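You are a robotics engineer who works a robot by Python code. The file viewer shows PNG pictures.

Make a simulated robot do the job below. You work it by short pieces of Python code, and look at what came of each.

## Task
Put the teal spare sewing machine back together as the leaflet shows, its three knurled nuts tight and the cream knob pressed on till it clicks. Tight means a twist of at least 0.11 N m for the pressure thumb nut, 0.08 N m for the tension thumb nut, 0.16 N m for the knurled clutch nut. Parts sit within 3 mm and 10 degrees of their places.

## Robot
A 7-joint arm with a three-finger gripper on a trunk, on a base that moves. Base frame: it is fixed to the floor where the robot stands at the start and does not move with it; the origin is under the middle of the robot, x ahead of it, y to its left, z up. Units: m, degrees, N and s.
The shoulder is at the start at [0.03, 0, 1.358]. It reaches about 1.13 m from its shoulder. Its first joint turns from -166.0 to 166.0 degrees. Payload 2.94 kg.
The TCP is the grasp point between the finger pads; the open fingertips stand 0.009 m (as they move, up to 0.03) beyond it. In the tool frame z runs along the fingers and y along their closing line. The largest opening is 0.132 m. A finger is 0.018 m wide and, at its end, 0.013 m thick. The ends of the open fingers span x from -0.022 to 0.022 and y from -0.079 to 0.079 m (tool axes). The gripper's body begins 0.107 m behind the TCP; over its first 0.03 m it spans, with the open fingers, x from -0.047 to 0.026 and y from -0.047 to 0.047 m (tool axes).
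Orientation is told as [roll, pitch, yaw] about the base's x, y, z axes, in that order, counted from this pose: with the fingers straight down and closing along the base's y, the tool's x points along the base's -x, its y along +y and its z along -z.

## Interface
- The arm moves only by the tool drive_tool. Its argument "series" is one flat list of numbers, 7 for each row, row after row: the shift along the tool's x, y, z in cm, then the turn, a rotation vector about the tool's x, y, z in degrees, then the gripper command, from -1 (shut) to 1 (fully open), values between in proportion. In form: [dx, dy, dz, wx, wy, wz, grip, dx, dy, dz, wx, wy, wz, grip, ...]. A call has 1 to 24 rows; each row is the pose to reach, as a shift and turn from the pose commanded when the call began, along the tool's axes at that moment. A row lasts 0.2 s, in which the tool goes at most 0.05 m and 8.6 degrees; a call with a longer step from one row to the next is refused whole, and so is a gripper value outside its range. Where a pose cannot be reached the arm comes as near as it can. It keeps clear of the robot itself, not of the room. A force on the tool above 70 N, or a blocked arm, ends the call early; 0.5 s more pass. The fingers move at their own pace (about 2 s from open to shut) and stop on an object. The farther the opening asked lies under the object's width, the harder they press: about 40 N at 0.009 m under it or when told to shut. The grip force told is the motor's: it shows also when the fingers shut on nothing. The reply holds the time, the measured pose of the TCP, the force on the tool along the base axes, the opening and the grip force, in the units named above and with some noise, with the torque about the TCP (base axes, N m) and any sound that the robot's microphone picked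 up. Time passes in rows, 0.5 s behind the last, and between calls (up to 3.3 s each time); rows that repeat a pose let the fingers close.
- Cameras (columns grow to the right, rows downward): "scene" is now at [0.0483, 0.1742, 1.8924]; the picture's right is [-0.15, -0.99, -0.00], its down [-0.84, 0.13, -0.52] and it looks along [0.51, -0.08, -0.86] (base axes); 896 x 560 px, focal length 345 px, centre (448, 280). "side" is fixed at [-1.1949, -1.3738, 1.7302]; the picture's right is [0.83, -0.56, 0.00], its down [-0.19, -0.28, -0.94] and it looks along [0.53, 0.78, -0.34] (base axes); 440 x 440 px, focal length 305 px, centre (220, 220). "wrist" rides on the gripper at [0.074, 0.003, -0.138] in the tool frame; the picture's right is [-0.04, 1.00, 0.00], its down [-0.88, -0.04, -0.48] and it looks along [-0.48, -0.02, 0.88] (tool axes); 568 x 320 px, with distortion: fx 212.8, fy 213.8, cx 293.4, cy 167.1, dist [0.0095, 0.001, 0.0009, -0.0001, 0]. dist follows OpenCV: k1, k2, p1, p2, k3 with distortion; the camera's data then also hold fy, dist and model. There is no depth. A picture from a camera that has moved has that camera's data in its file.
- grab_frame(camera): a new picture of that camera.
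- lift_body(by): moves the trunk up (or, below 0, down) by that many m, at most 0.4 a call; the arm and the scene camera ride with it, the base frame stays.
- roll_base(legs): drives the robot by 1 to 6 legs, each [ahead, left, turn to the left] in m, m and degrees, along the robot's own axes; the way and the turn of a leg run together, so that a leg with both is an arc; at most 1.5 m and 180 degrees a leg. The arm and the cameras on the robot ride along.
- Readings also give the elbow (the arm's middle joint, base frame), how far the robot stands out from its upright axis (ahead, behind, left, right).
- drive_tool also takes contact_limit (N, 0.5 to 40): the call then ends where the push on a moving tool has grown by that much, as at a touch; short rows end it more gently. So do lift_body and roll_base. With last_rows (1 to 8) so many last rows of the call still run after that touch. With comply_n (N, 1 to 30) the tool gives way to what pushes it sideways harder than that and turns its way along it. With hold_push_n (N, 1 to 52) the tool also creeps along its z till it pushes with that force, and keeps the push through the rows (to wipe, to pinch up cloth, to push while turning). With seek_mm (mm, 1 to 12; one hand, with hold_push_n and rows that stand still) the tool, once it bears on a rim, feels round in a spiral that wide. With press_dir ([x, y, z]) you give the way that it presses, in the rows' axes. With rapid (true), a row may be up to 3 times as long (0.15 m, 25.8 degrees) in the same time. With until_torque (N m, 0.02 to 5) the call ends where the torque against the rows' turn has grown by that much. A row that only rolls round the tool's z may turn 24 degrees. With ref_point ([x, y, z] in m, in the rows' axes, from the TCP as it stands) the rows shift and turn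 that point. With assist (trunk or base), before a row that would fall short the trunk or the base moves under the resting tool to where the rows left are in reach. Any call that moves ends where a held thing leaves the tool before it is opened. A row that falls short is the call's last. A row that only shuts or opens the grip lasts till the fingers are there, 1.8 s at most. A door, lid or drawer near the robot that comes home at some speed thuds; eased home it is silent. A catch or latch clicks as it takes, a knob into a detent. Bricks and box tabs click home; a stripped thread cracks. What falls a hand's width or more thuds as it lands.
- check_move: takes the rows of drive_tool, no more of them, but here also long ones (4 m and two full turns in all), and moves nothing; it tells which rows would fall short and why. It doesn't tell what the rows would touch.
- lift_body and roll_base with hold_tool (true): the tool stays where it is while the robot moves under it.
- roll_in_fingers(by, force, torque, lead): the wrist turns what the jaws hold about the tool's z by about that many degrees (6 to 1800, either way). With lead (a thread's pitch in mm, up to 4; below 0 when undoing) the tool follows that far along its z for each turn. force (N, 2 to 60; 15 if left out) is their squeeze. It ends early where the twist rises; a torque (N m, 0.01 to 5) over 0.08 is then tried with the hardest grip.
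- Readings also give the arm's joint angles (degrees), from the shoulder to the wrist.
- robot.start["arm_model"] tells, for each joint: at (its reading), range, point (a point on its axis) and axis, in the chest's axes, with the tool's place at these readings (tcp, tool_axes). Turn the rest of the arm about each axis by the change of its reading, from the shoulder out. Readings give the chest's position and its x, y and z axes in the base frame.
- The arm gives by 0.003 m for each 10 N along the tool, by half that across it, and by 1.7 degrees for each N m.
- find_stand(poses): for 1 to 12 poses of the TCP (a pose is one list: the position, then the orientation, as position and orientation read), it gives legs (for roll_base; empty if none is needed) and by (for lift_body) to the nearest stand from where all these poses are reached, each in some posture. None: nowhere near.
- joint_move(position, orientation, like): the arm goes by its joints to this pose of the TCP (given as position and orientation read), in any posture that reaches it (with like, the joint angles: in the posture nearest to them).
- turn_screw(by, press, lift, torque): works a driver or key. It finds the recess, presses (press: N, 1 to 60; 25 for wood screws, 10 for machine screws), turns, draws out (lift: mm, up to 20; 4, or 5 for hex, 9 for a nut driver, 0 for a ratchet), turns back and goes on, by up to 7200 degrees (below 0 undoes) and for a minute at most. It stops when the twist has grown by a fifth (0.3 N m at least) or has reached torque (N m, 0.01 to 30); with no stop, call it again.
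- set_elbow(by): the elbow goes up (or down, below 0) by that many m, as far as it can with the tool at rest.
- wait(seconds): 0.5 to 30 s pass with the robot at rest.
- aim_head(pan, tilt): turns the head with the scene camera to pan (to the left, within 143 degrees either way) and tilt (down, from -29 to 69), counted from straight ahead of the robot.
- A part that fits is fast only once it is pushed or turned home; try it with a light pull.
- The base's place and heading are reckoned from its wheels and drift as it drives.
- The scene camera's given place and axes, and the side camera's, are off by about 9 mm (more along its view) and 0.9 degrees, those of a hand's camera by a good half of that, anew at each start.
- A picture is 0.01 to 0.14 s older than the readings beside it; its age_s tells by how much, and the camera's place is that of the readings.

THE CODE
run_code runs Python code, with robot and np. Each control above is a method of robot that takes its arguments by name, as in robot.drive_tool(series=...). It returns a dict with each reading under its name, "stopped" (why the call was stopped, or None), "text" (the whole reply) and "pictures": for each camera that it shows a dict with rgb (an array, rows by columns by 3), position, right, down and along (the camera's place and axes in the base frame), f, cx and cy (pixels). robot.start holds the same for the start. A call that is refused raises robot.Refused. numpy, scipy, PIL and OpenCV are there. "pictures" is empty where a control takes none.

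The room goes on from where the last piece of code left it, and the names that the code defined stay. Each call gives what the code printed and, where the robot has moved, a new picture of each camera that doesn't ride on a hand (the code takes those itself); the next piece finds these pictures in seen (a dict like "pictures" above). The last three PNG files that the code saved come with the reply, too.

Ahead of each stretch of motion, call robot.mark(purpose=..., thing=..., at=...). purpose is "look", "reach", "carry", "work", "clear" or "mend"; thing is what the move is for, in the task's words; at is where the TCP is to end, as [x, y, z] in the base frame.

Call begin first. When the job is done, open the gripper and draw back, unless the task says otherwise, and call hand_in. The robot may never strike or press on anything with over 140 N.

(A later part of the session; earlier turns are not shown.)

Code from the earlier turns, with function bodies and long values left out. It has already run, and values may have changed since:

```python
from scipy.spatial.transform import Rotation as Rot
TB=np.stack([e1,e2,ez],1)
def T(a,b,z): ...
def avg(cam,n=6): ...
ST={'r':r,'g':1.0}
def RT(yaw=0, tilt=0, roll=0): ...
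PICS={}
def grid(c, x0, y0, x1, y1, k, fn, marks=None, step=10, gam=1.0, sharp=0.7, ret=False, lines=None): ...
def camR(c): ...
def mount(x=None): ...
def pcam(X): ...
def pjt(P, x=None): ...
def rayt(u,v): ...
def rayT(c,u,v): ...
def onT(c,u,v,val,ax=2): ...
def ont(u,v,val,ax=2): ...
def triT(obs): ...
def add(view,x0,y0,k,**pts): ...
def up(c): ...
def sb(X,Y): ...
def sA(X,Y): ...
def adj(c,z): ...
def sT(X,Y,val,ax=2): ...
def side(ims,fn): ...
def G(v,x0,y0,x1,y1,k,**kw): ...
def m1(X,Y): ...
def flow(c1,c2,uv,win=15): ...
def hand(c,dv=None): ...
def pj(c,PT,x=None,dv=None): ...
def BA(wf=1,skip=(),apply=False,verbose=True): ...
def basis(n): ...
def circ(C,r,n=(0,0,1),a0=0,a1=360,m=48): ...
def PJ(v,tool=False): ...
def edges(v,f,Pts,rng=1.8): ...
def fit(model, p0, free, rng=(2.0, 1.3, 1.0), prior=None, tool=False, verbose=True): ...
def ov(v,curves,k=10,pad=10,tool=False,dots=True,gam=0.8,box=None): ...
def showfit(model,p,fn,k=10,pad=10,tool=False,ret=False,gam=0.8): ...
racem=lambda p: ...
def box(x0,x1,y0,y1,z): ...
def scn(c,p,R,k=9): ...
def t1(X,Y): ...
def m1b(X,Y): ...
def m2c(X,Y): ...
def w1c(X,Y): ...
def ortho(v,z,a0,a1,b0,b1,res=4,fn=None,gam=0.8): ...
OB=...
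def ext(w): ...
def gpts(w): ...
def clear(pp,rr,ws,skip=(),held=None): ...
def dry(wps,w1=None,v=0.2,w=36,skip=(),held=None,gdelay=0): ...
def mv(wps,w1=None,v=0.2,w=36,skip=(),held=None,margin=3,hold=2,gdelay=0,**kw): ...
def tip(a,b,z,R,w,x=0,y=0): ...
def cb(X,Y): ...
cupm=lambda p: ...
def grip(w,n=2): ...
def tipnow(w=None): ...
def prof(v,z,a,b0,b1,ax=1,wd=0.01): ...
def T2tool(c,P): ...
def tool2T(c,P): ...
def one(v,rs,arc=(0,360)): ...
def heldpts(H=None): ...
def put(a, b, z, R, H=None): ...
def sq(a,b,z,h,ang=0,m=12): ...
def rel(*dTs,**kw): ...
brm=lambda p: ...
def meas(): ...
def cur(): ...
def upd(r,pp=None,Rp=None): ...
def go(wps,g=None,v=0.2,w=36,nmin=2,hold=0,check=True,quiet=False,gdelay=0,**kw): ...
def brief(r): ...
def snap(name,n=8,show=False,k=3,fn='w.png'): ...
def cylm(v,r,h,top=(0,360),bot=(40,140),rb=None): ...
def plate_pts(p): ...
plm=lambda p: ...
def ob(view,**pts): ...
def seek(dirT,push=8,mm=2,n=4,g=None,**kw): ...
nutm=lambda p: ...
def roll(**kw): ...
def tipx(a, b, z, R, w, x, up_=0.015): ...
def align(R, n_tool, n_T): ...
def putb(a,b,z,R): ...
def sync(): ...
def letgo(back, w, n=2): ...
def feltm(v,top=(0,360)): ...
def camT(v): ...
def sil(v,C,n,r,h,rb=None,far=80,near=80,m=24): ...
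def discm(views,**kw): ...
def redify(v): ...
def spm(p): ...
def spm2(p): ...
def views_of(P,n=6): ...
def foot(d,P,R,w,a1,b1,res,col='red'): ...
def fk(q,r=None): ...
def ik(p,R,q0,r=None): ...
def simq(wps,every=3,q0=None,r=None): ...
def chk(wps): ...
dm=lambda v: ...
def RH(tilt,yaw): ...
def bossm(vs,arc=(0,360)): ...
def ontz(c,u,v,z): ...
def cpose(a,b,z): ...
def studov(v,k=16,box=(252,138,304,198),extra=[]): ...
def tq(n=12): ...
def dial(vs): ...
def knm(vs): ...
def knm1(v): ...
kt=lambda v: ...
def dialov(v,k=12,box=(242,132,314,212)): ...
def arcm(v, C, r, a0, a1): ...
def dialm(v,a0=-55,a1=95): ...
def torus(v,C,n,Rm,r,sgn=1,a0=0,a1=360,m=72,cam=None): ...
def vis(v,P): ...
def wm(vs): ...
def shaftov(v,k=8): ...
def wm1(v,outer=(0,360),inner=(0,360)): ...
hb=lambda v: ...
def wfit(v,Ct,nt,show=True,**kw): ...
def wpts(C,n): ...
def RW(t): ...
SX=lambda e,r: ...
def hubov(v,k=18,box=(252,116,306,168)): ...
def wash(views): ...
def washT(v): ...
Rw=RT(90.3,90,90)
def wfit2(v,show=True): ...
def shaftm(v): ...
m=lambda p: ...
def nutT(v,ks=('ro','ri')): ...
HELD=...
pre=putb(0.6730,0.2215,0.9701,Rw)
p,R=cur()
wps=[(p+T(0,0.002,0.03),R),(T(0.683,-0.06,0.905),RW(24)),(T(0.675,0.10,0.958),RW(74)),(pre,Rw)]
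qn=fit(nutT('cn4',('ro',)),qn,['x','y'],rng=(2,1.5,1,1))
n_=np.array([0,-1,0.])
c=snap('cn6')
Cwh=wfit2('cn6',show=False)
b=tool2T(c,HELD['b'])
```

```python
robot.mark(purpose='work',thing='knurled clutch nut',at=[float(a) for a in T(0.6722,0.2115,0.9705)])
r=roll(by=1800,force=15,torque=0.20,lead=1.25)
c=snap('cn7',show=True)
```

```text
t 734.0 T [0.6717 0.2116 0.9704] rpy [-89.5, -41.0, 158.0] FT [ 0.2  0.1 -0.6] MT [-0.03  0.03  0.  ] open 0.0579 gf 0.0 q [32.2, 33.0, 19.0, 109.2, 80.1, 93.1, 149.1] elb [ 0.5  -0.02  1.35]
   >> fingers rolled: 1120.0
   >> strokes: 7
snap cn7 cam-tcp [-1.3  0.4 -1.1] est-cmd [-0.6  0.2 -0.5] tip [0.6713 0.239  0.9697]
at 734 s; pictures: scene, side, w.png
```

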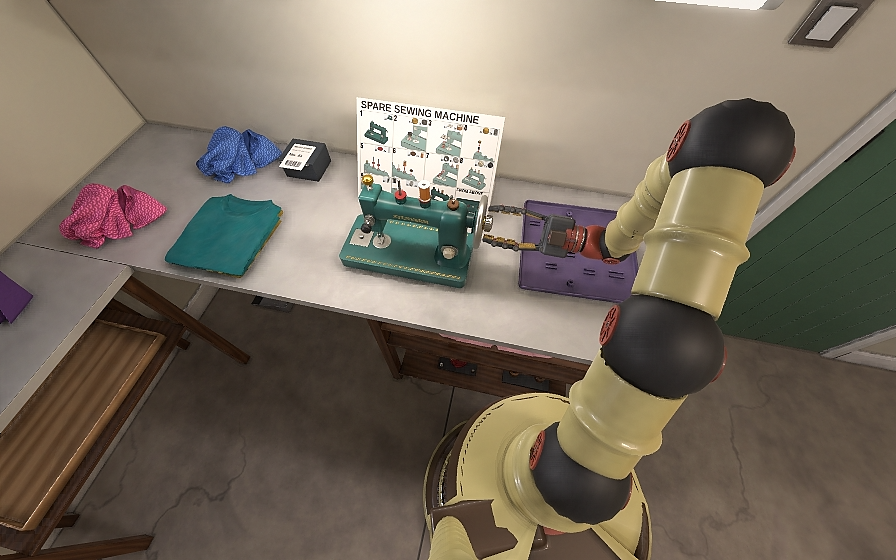

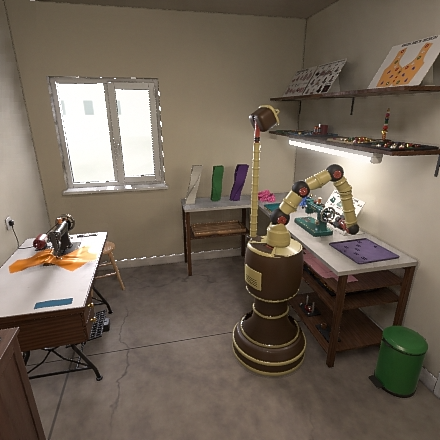

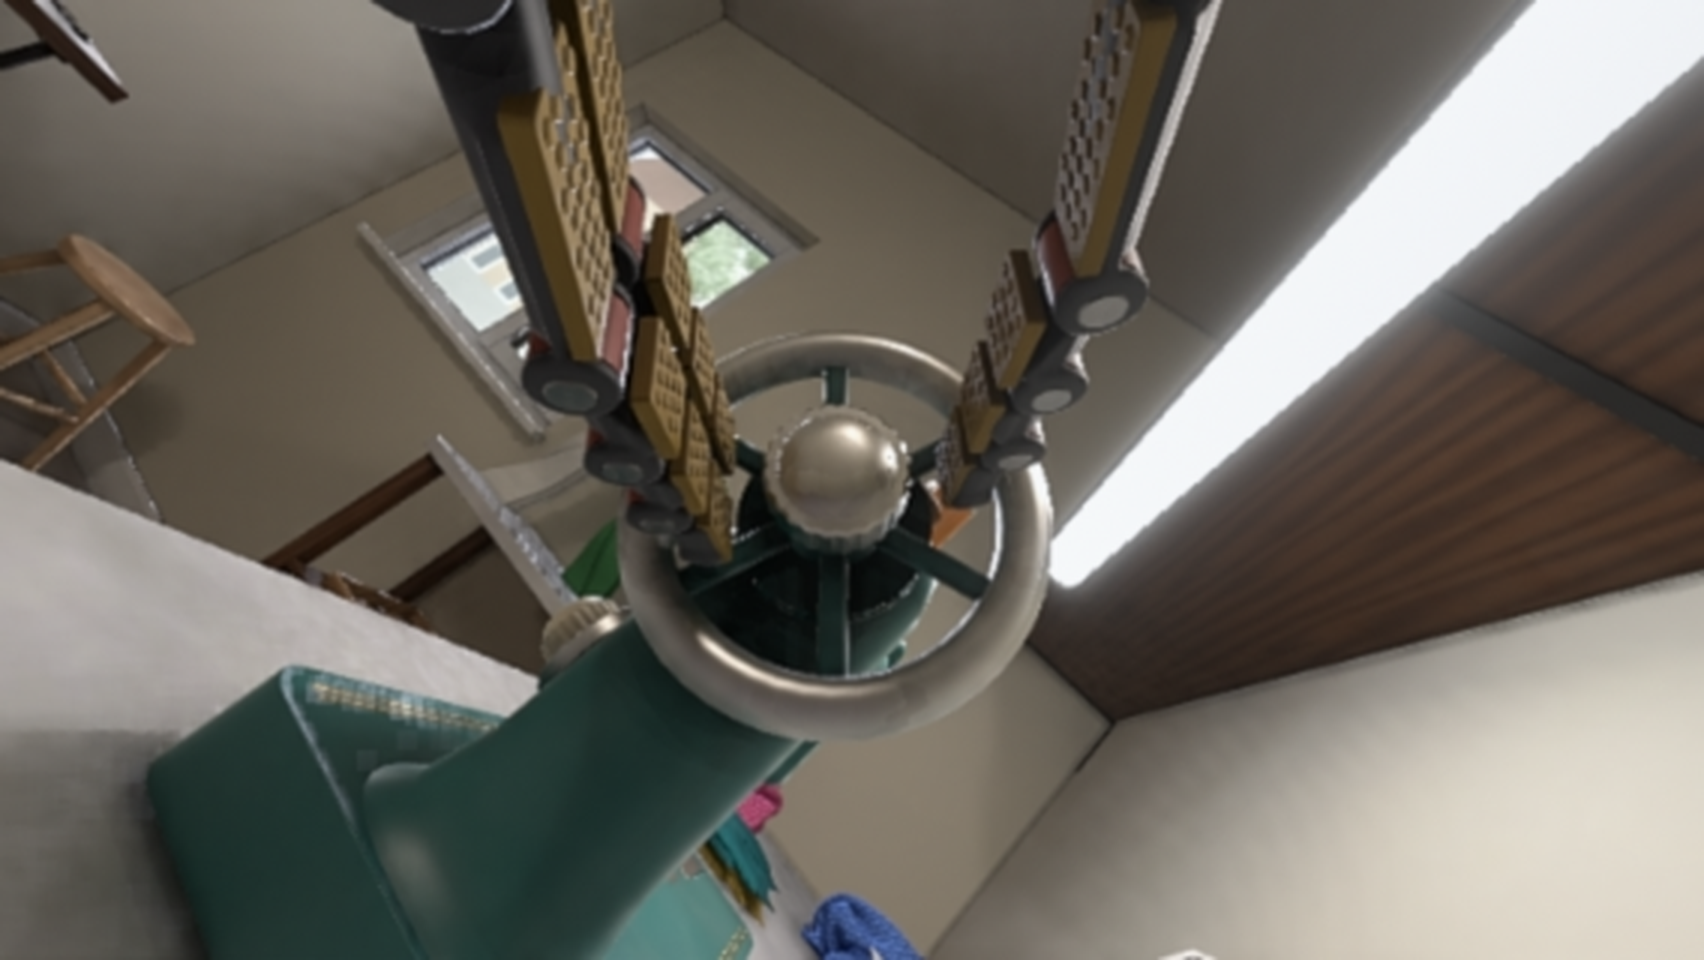

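```python
print(r['text'])
Cwh=wfit2('cn7',show=True); c=PICS['cn7']
Wt=T2tool(c,Cwh); print('wheel in tool',Wt)
def nutA(v,A):
    return lambda p:[(v,circ([A[0]+p['da'],A[1]-p['d'],A[2]+p['dz']],0.0192,[0,-1,0]))]
for v in ('cn6','cn7'):
    A=wfit2(v,show=False)+[-0.0002,0,0.00035]
    q=fit(nutA(v,A),dict(da=0,dz=0,d=0.027),['d'],rng=(3,2,1.5,1,1))
ov('cn7',[P for _,P in nutA('cn7',A)(q)],k=14,pad=12,gam=0.6).save('a.png')
```

```text
time: 734.0
position: [0.7027, -0.0469, 0.9704]
orientation: [-89.5, -41.0, 158.0]
contact_force: [-0.6, -0.4, -0.6]
mean force: [0.23, 0.03, -0.59]
ft_torque: [-0.02, 0.04, 0.0]
opening: 0.0579
grasp_force: 0.0
joint angles: [32.2, 33.0, 19.0, 109.2, 80.1, 93.1, 149.1]
elbow: [0.4539, -0.2022, 1.3505]
trunk travel left (down, up): [-0.124, 0.416]
robot x, y, heading: [0.1501, -0.0316, -0.1]
stands out: [0.596, 0.282, 0.272, 0.323]
chest position: [0.1548, -0.032, 1.0591]
chest axes: [[1.0, 0.0006, -0.0044], [-0.0006, 1.0, 0.0011], [0.0044, -0.0011, 1.0]]
head pan, tilt: [-8.9, 58.6]
fingers rolled: 1120.0
strokes: 7
{'a': 0.6721, 'b': 0.2545, 'z': 0.9686} rms px 0.32
wheel in tool [0.0011 0.0003 0.0427]
{'a': 0.6723, 'b': 0.2526, 'z': 0.97} rms px 0.37
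{'da': 0.0, 'dz': 0.0, 'd': 0.0278} rms px 0.37
{'a': 0.6721, 'b': 0.2545, 'z': 0.9686} rms px 0.32
{'da': 0.0, 'dz': 0.0, 'd': 0.0247} rms px 0.42
at 734 s; pictures: b.png, a.png
```

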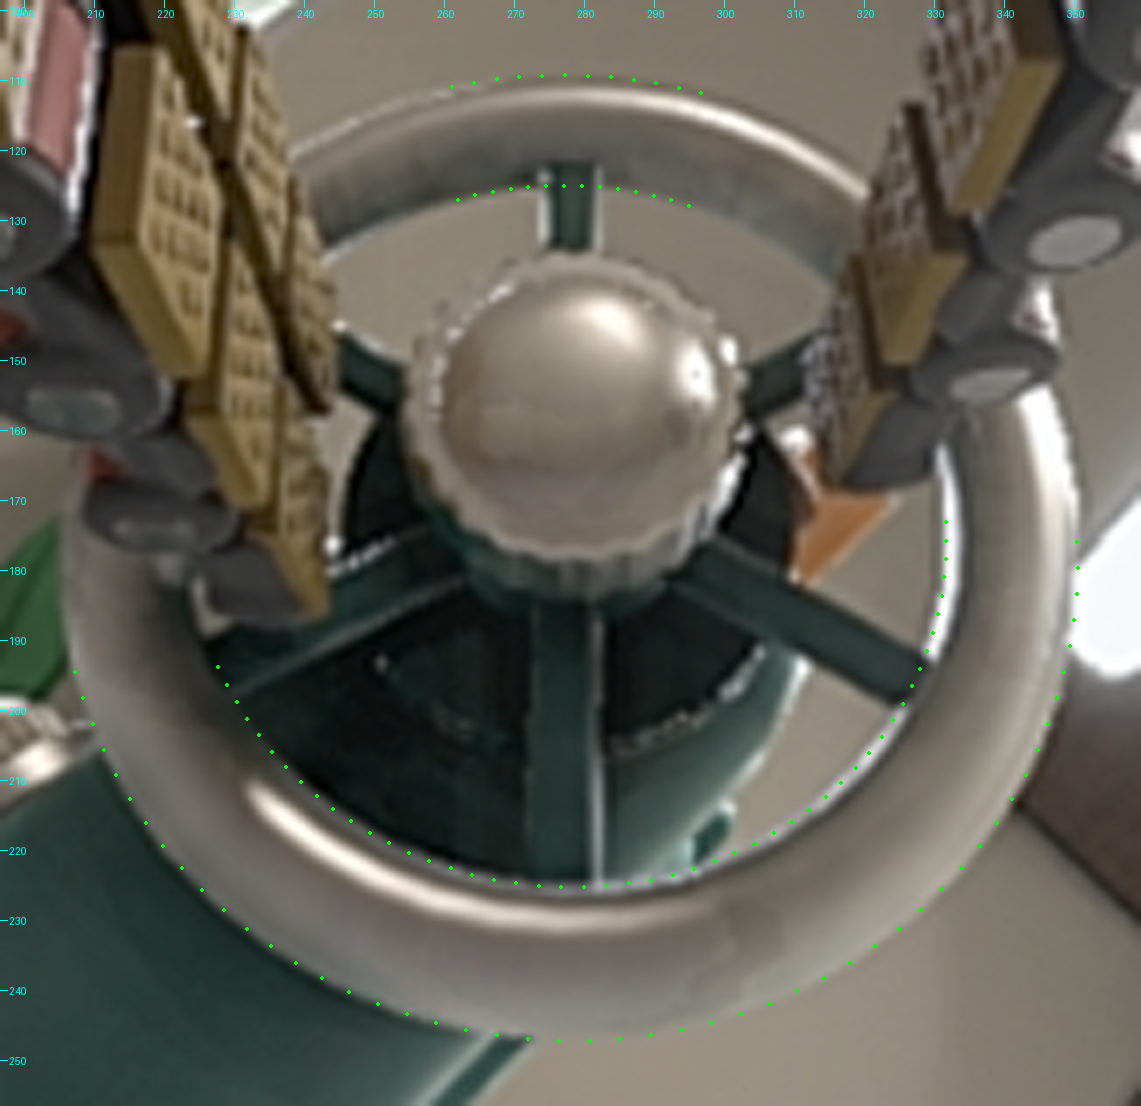

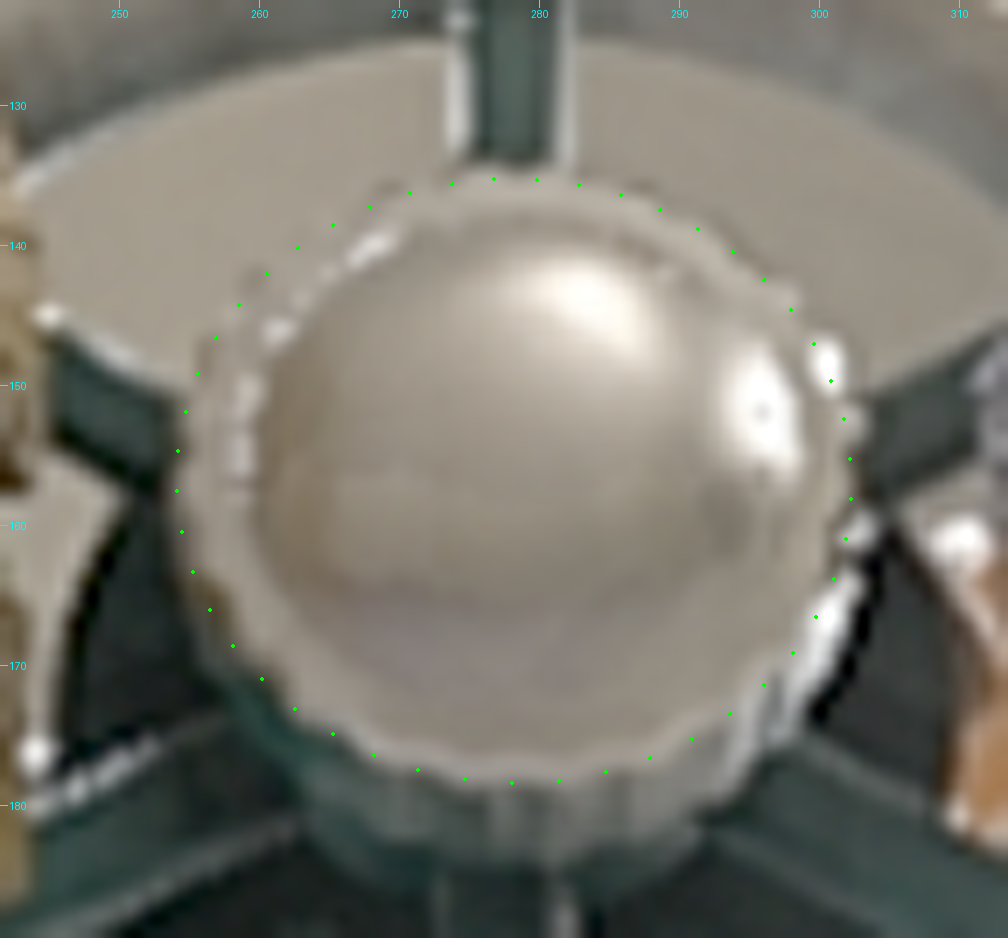

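```python
r=roll(by=1080,force=15,torque=0.20,lead=1.25)
c=snap('cn8',show=True)
print(r['stopped'])
```

```text
t 769.1 T [0.6726 0.2129 0.9702] rpy [-89.8, 64.6, 158.6] FT [-0.4 -0.4 -0.6] MT [-0.01  0.02  0.01] open 0.0579 gf 0.1 q [32.0, 26.5, 31.2, 101.5, 80.3, 93.6, 45.7] elb [ 0.48 -0.02  1.34]
   >> fingers rolled: 286.0
   >> strokes: 4
   >> stopped: the twist at the wrist rose to the torque asked for
snap cn8 cam-tcp [-0.7 -0.1 -1. ] est-cmd [-0.3 -0.  -0.5] tip [0.6725 0.2401 0.9697]
the twist at the wrist rose to the torque asked for
at 769 s; pictures: scene, side, w.png
```

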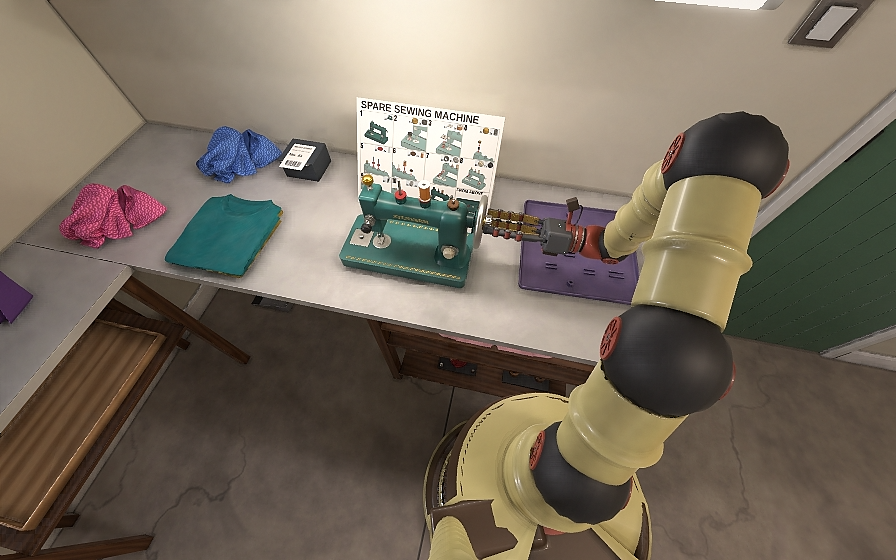

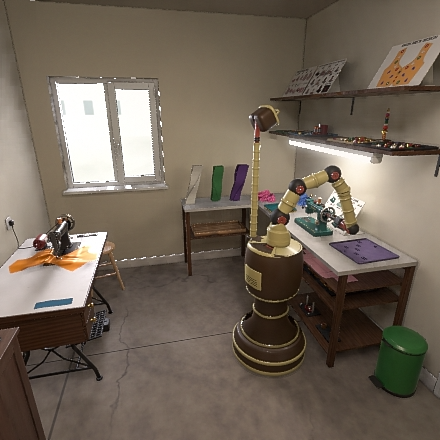

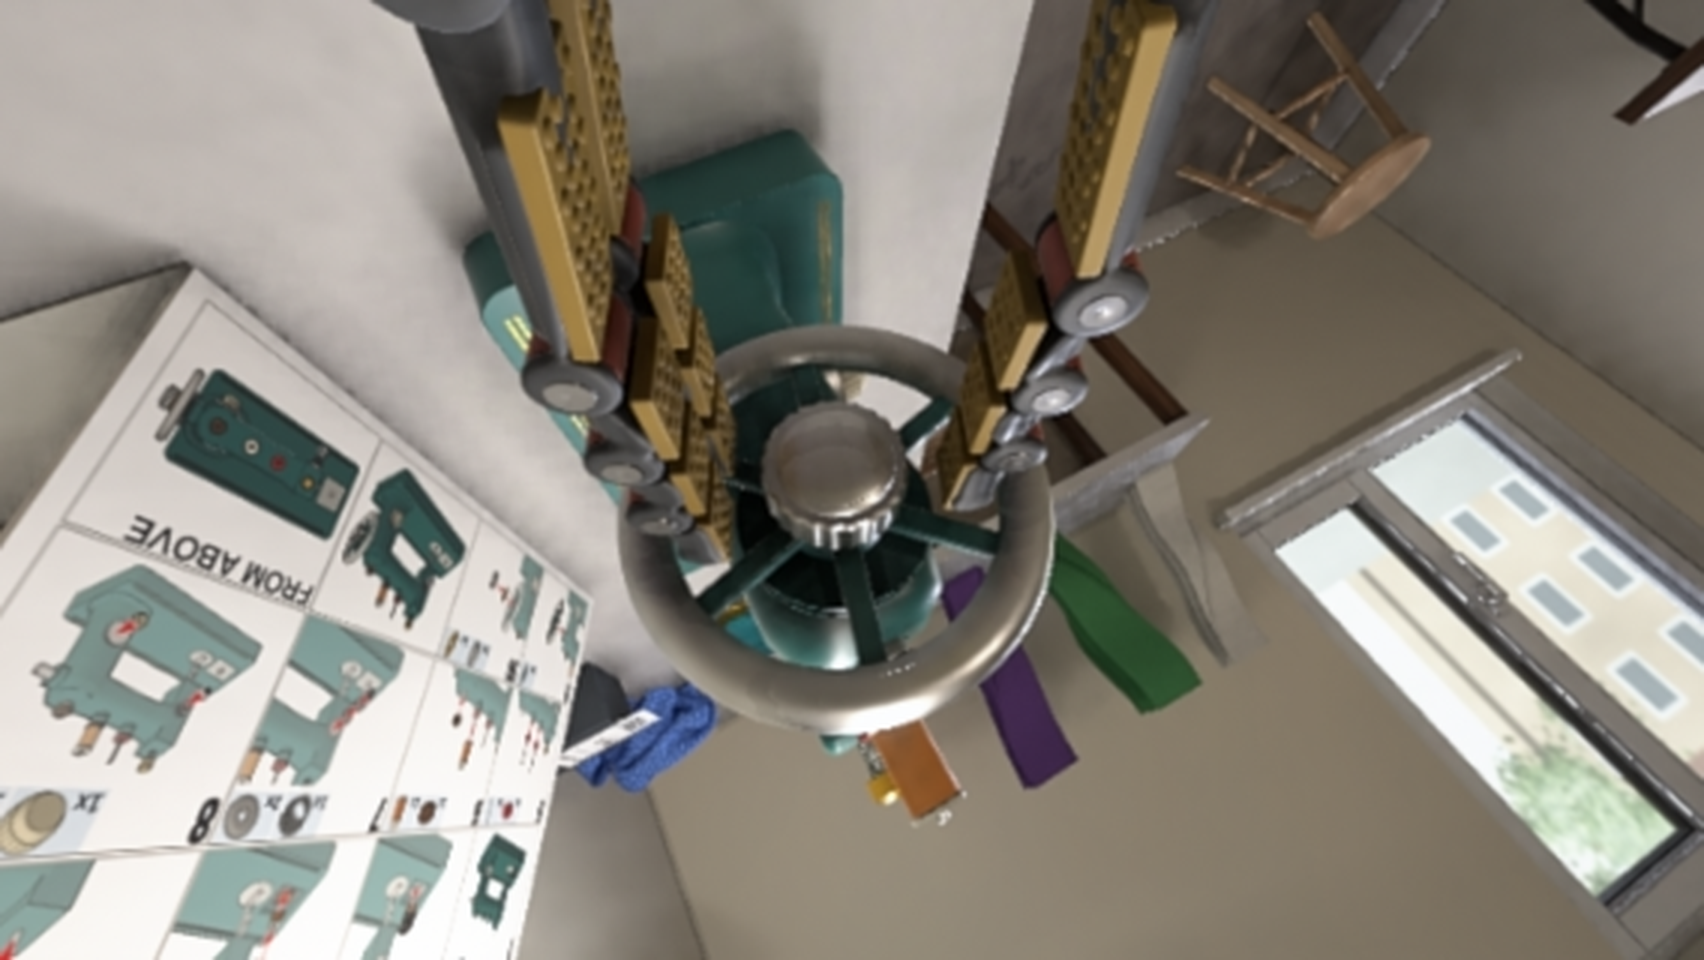

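```python
Cwh=wfit2('cn8',show=True); c=PICS['cn8']
print('wheel in tool',T2tool(c,Cwh))
A=Cwh+[-0.0002,0,0.00035]
q=fit(nutA('cn8',A),dict(da=0,dz=0,d=0.024),['d'],rng=(3,2,1.5,1,1))
q2=fit(nutA('cn8',A),q,['da','dz'],rng=(1.5,1,1))
print('nut top in tool',T2tool(c,A+[q2['da'],-q2['d'],q2['dz']]))
ov('cn8',[P for _,P in nutA('cn8',A)(q)],k=14,pad=12,gam=0.6).save('a.png')
sc=avg('scene',8); grid(sc,440,180,530,270,10,'c.png')
```

```text
{'a': 0.6727, 'b': 0.254, 'z': 0.9689} rms px 0.25
wheel in tool [-0.0006  0.0004  0.0411]
{'da': 0.0, 'dz': 0.0, 'd': 0.0241} rms px 0.38
{'da': 0.0004, 'dz': -0.0002, 'd': 0.0241} rms px 0.31
nut top in tool [-0.0004  0.0006  0.017 ]
at 769 s; pictures: b.png, a.png, c.png
```

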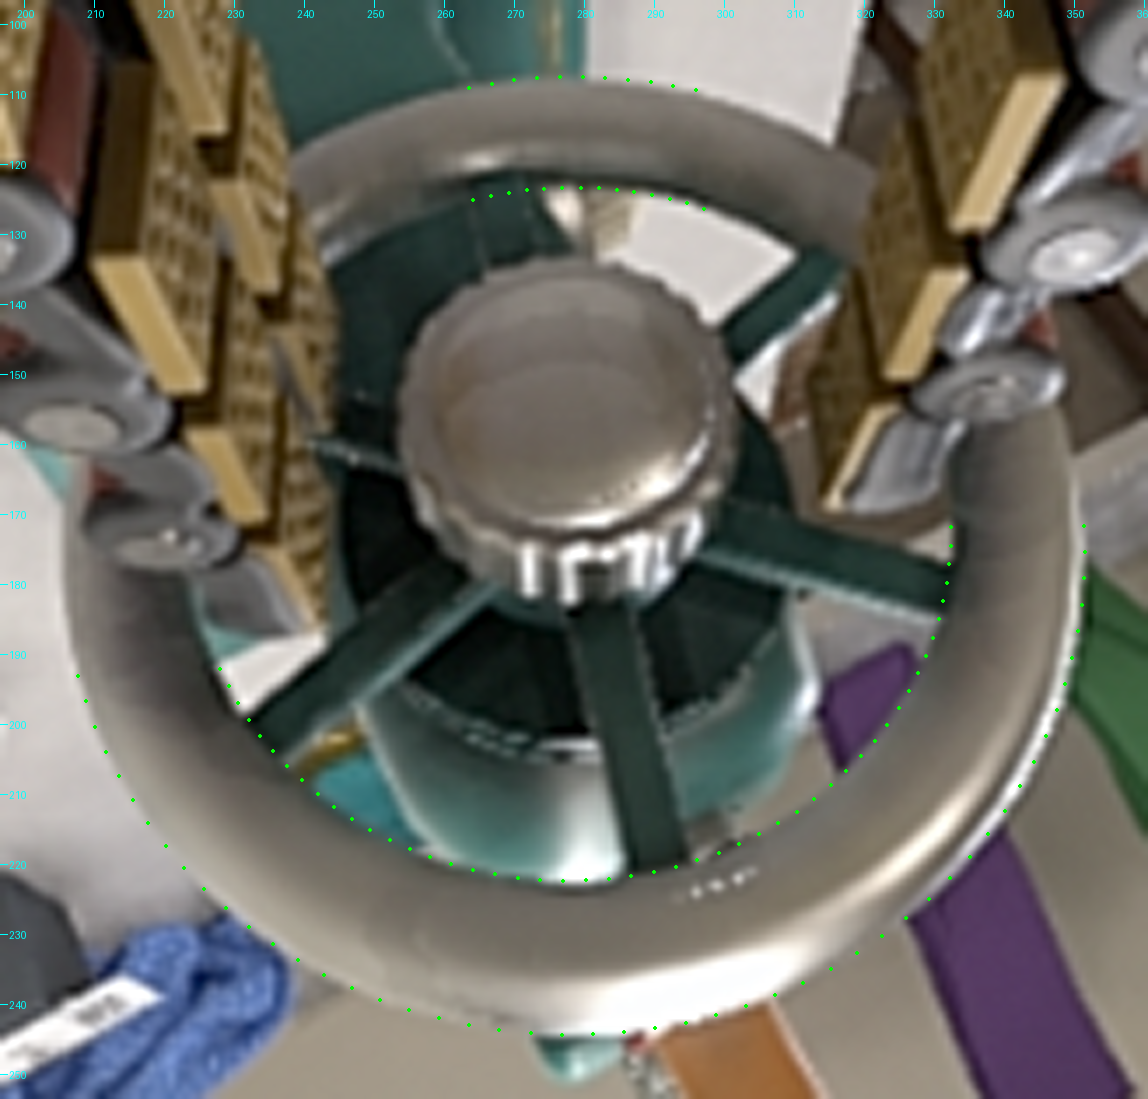

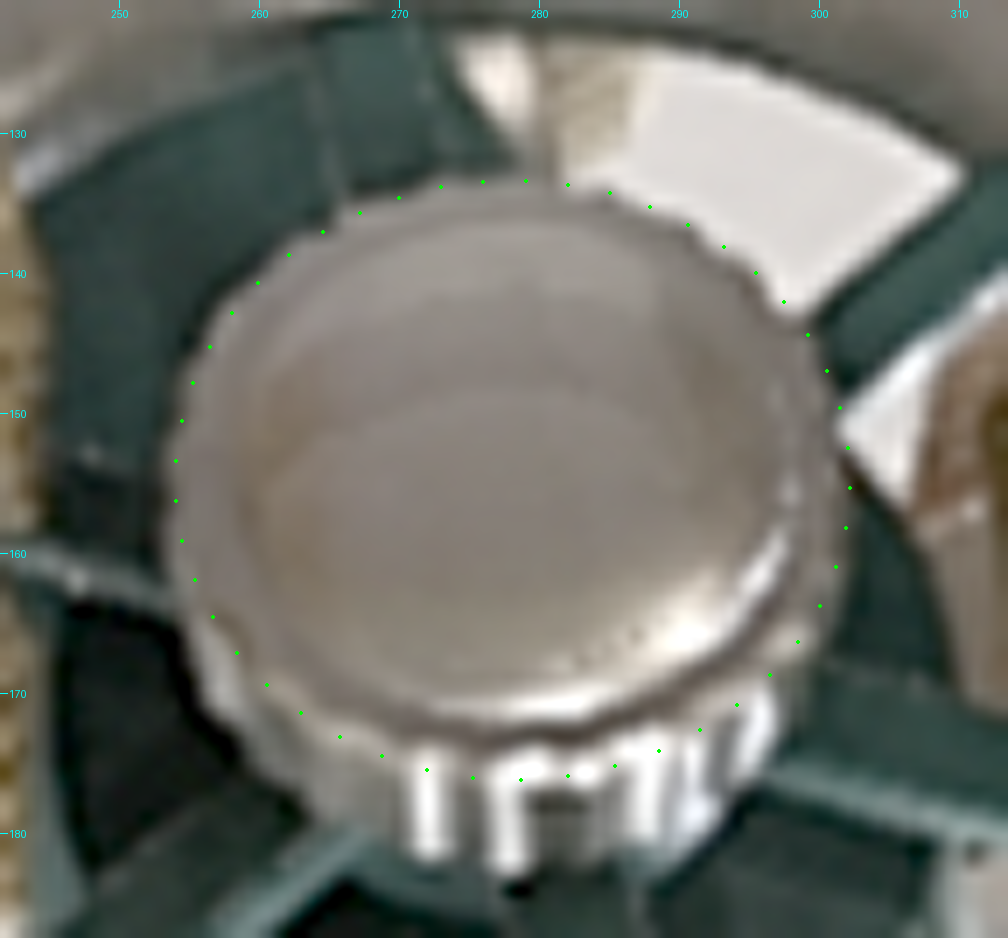

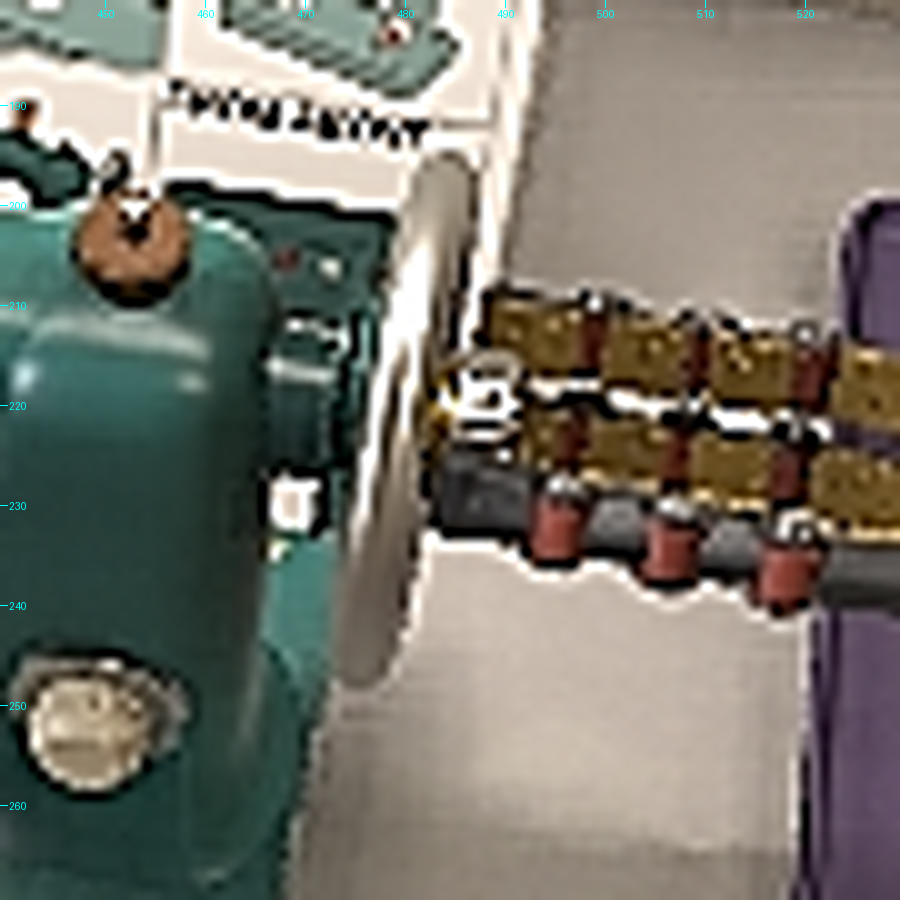

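```python
def tz(r): return float(np.array(r['ft_torque'])@meas()[1][:,2])
r=grip(0.030,n=3); R0_=meas()[1]; print('twist before',tz(r))
g=ST['g']; ser=[]
for a in np.arange(0.25,2.01,0.25): ser+=[0,0,0,0,0,float(a),g]
r=robot.drive_tool(series=ser,until_torque=0.19); ST['r']=r; brief(r)
print('twist',tz(r),'turned',Rot.from_matrix(R0_.T@meas()[1]).as_rotvec(degrees=True).round(2))
```

```text
t 770.7 T [0.6725 0.2132 0.9697] rpy [-89.9, 64.5, 158.5] FT [-0.7 -0.2 -0.1] MT [0.01 0.05 0.07] open 0.0387 gf 32.5 q [32.0, 26.6, 31.2, 101.4, 80.3, 93.6, 45.8] elb [ 0.48 -0.02  1.34]
twist before 0.04817994599489679
t 771.9 T [0.6725 0.2132 0.9697] rpy [-89.8, 64.3, 158.5] FT [-0.7 -1.5 -0.5] MT [-0.02 -0.11 -0.05] open 0.0387 gf 32.9 q [32.0, 26.5, 31.2, 101.5, 80.3, 93.6, 45.9] elb [ 0.48 -0.02  1.35]
   >> stopped in row 4: the torque grew by the amount asked; the commanded pose is now the measured one
twist -0.10572316247836233 turned [-0.1 -0.   0.2]
at 772 s; pictures: scene, side
```

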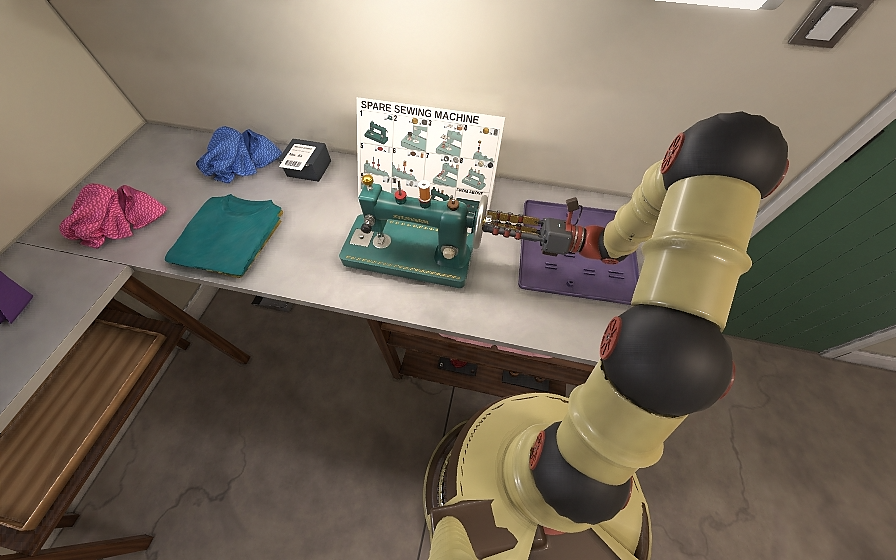

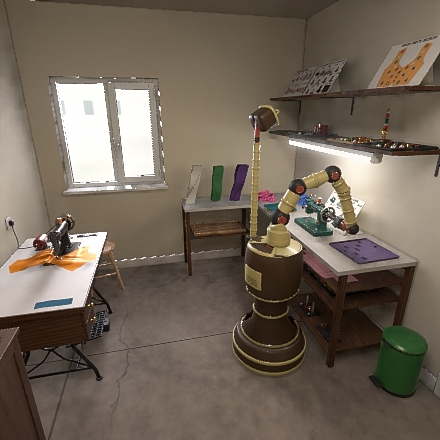

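```python
R1_=meas()[1]; ser=[]
for a in np.arange(0.12,1.5,0.12): ser+=[0,0,0,0,0,float(a),g]
r=robot.drive_tool(series=ser,until_torque=0.10); ST['r']=r; brief(r)
print('twist',tz(r),'turned',Rot.from_matrix(R1_.T@meas()[1]).as_rotvec(degrees=True).round(2))
sync(); ST['Rc']=meas()[1]
```

```text
t 773.2 T [0.6725 0.2132 0.9697] rpy [-89.8, 64.2, 158.6] FT [-0.4 -0.1  0.6] MT [ 0.01 -0.06 -0.02] open 0.0387 gf 32.1 q [32.0, 26.5, 31.1, 101.5, 80.3, 93.6, 46.0] elb [ 0.48 -0.02  1.35]
   >> stopped in row 5: the torque grew by the amount asked; the commanded pose is now the measured one
twist -0.05944182783346739 turned [ 0.09 -0.04  0.1 ]
at 773 s; pictures: scene, side
```

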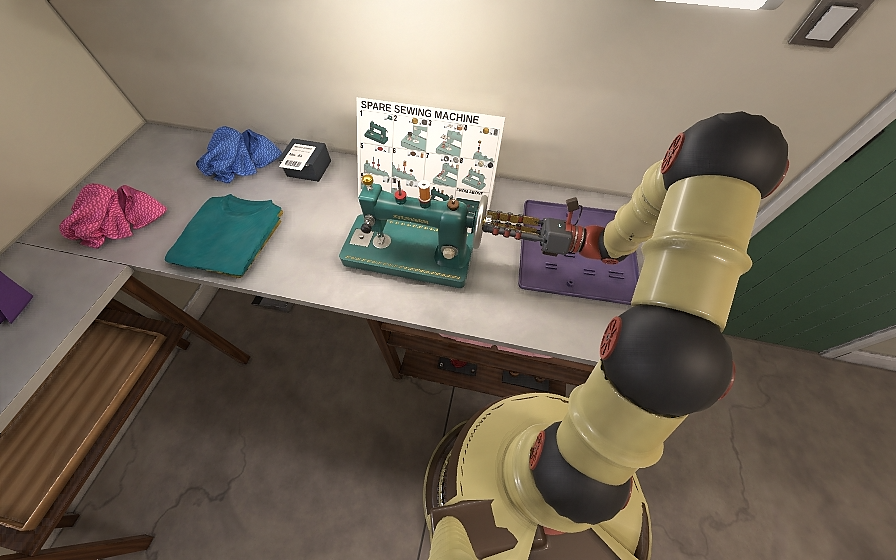

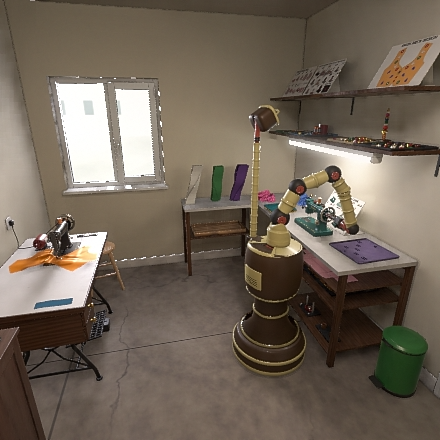

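```python
R1_=meas()[1]; ser=[]
for a in (0.25,0.5,0.7,0.7): ser+=[0,0,0,0,0,float(a),g]
r=robot.drive_tool(series=ser,until_torque=0.28); ST['r']=r; brief(r)
print('twist',tz(r),'turned',Rot.from_matrix(R1_.T@meas()[1]).as_rotvec(degrees=True).round(2))
sync(); ST['Rc']=meas()[1]
```

```text
t 774.1 T [0.6725 0.2132 0.9698] rpy [-89.8, 64.1, 158.7] FT [1.1 1.7 0. ] MT [ 0.03 -0.19 -0.01] open 0.0387 gf 31.9 q [32.0, 26.5, 31.1, 101.6, 80.2, 93.6, 46.1] elb [ 0.48 -0.02  1.35]
twist -0.19143527161623894 turned [ 0.09 -0.04  0.1 ]
at 774 s; pictures: scene, side
```

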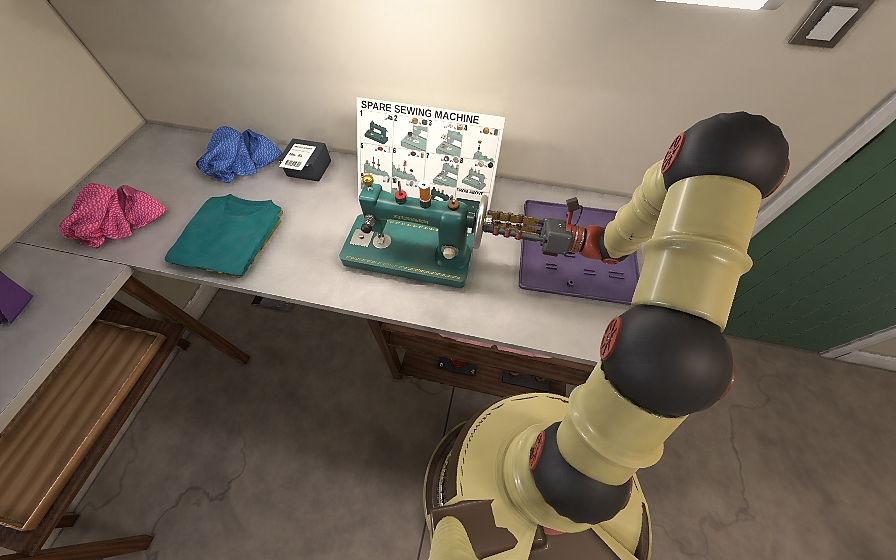

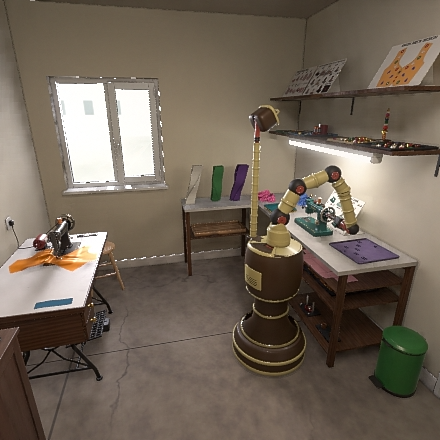

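```python
OB['cnut']=[0.652,0.693,0.226,0.247,0.95,0.99]
Rf=RT(72,82,0)
print('camera side (table frame)',Rf[:,0]@TB, 'now',cur()[1][:,0]@TB)
for ro_ in (0,180):
    R_=RT(72,82,ro_); print(ro_,(R_[:,0]@TB).round(2),np.degrees(Rot.from_matrix(cur()[1].T@R_).magnitude()).round(0))
Rf=max([RT(72,82,0),RT(72,82,180)],key=lambda R_:R_[2,0])
pf=T(0.585,0.125,1.02)
robot.mark(purpose='clear',thing='knurled clutch nut',at=[float(a) for a in pf])
r=grip(0.062,n=1)
p,R=cur()
wps=[(p+T(0,-0.04,0),R),(pf,Rf)]
r=mv(wps,w1=0.132,gdelay=2,v=0.15,skip=('cnut','shaft','wheel'))
c=snap('fin',n=12,show=True)
sc=avg('scene',12); grid(sc,330,160,510,300,9,'a.png')
```

```text
camera side (table frame) [-0.043  -0.1324 -0.9903] now [ 0.4368 -0.      0.8996]
0 [-0.04 -0.13 -0.99] 156.0
180 [0.04 0.13 0.99] 31.0
t 775.1 T [0.6728 0.2115 0.9691] rpy [-89.4, 63.5, 158.9] FT [ 1.1  0.6 -1.2] MT [-0.02  0.   -0.03] open 0.062 gf 0.1 q [32.1, 26.5, 31.0, 101.6, 80.1, 93.6, 46.7] elb [ 0.49 -0.02  1.34]
clearance mm {}
t 777.3 T [0.5842 0.1246 1.0194] rpy [-3.7, 81.8, -133.3] FT [-0.5  0.1 -0.2] MT [-0.02  0.05 -0.03] open 0.132 gf 0.1 q [48.5, 2.5, 35.7, 122.0, 78.9, 85.5, 20.0] elb [ 0.34 -0.05  1.44]
snap fin cam-tcp [ 0.4 -0.1 -0. ] est-cmd [-0.2 -0.2 -0.3] tip [0.5869 0.1321 1.0183]
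at 777 s; pictures: scene, side, w.png, a.png
```

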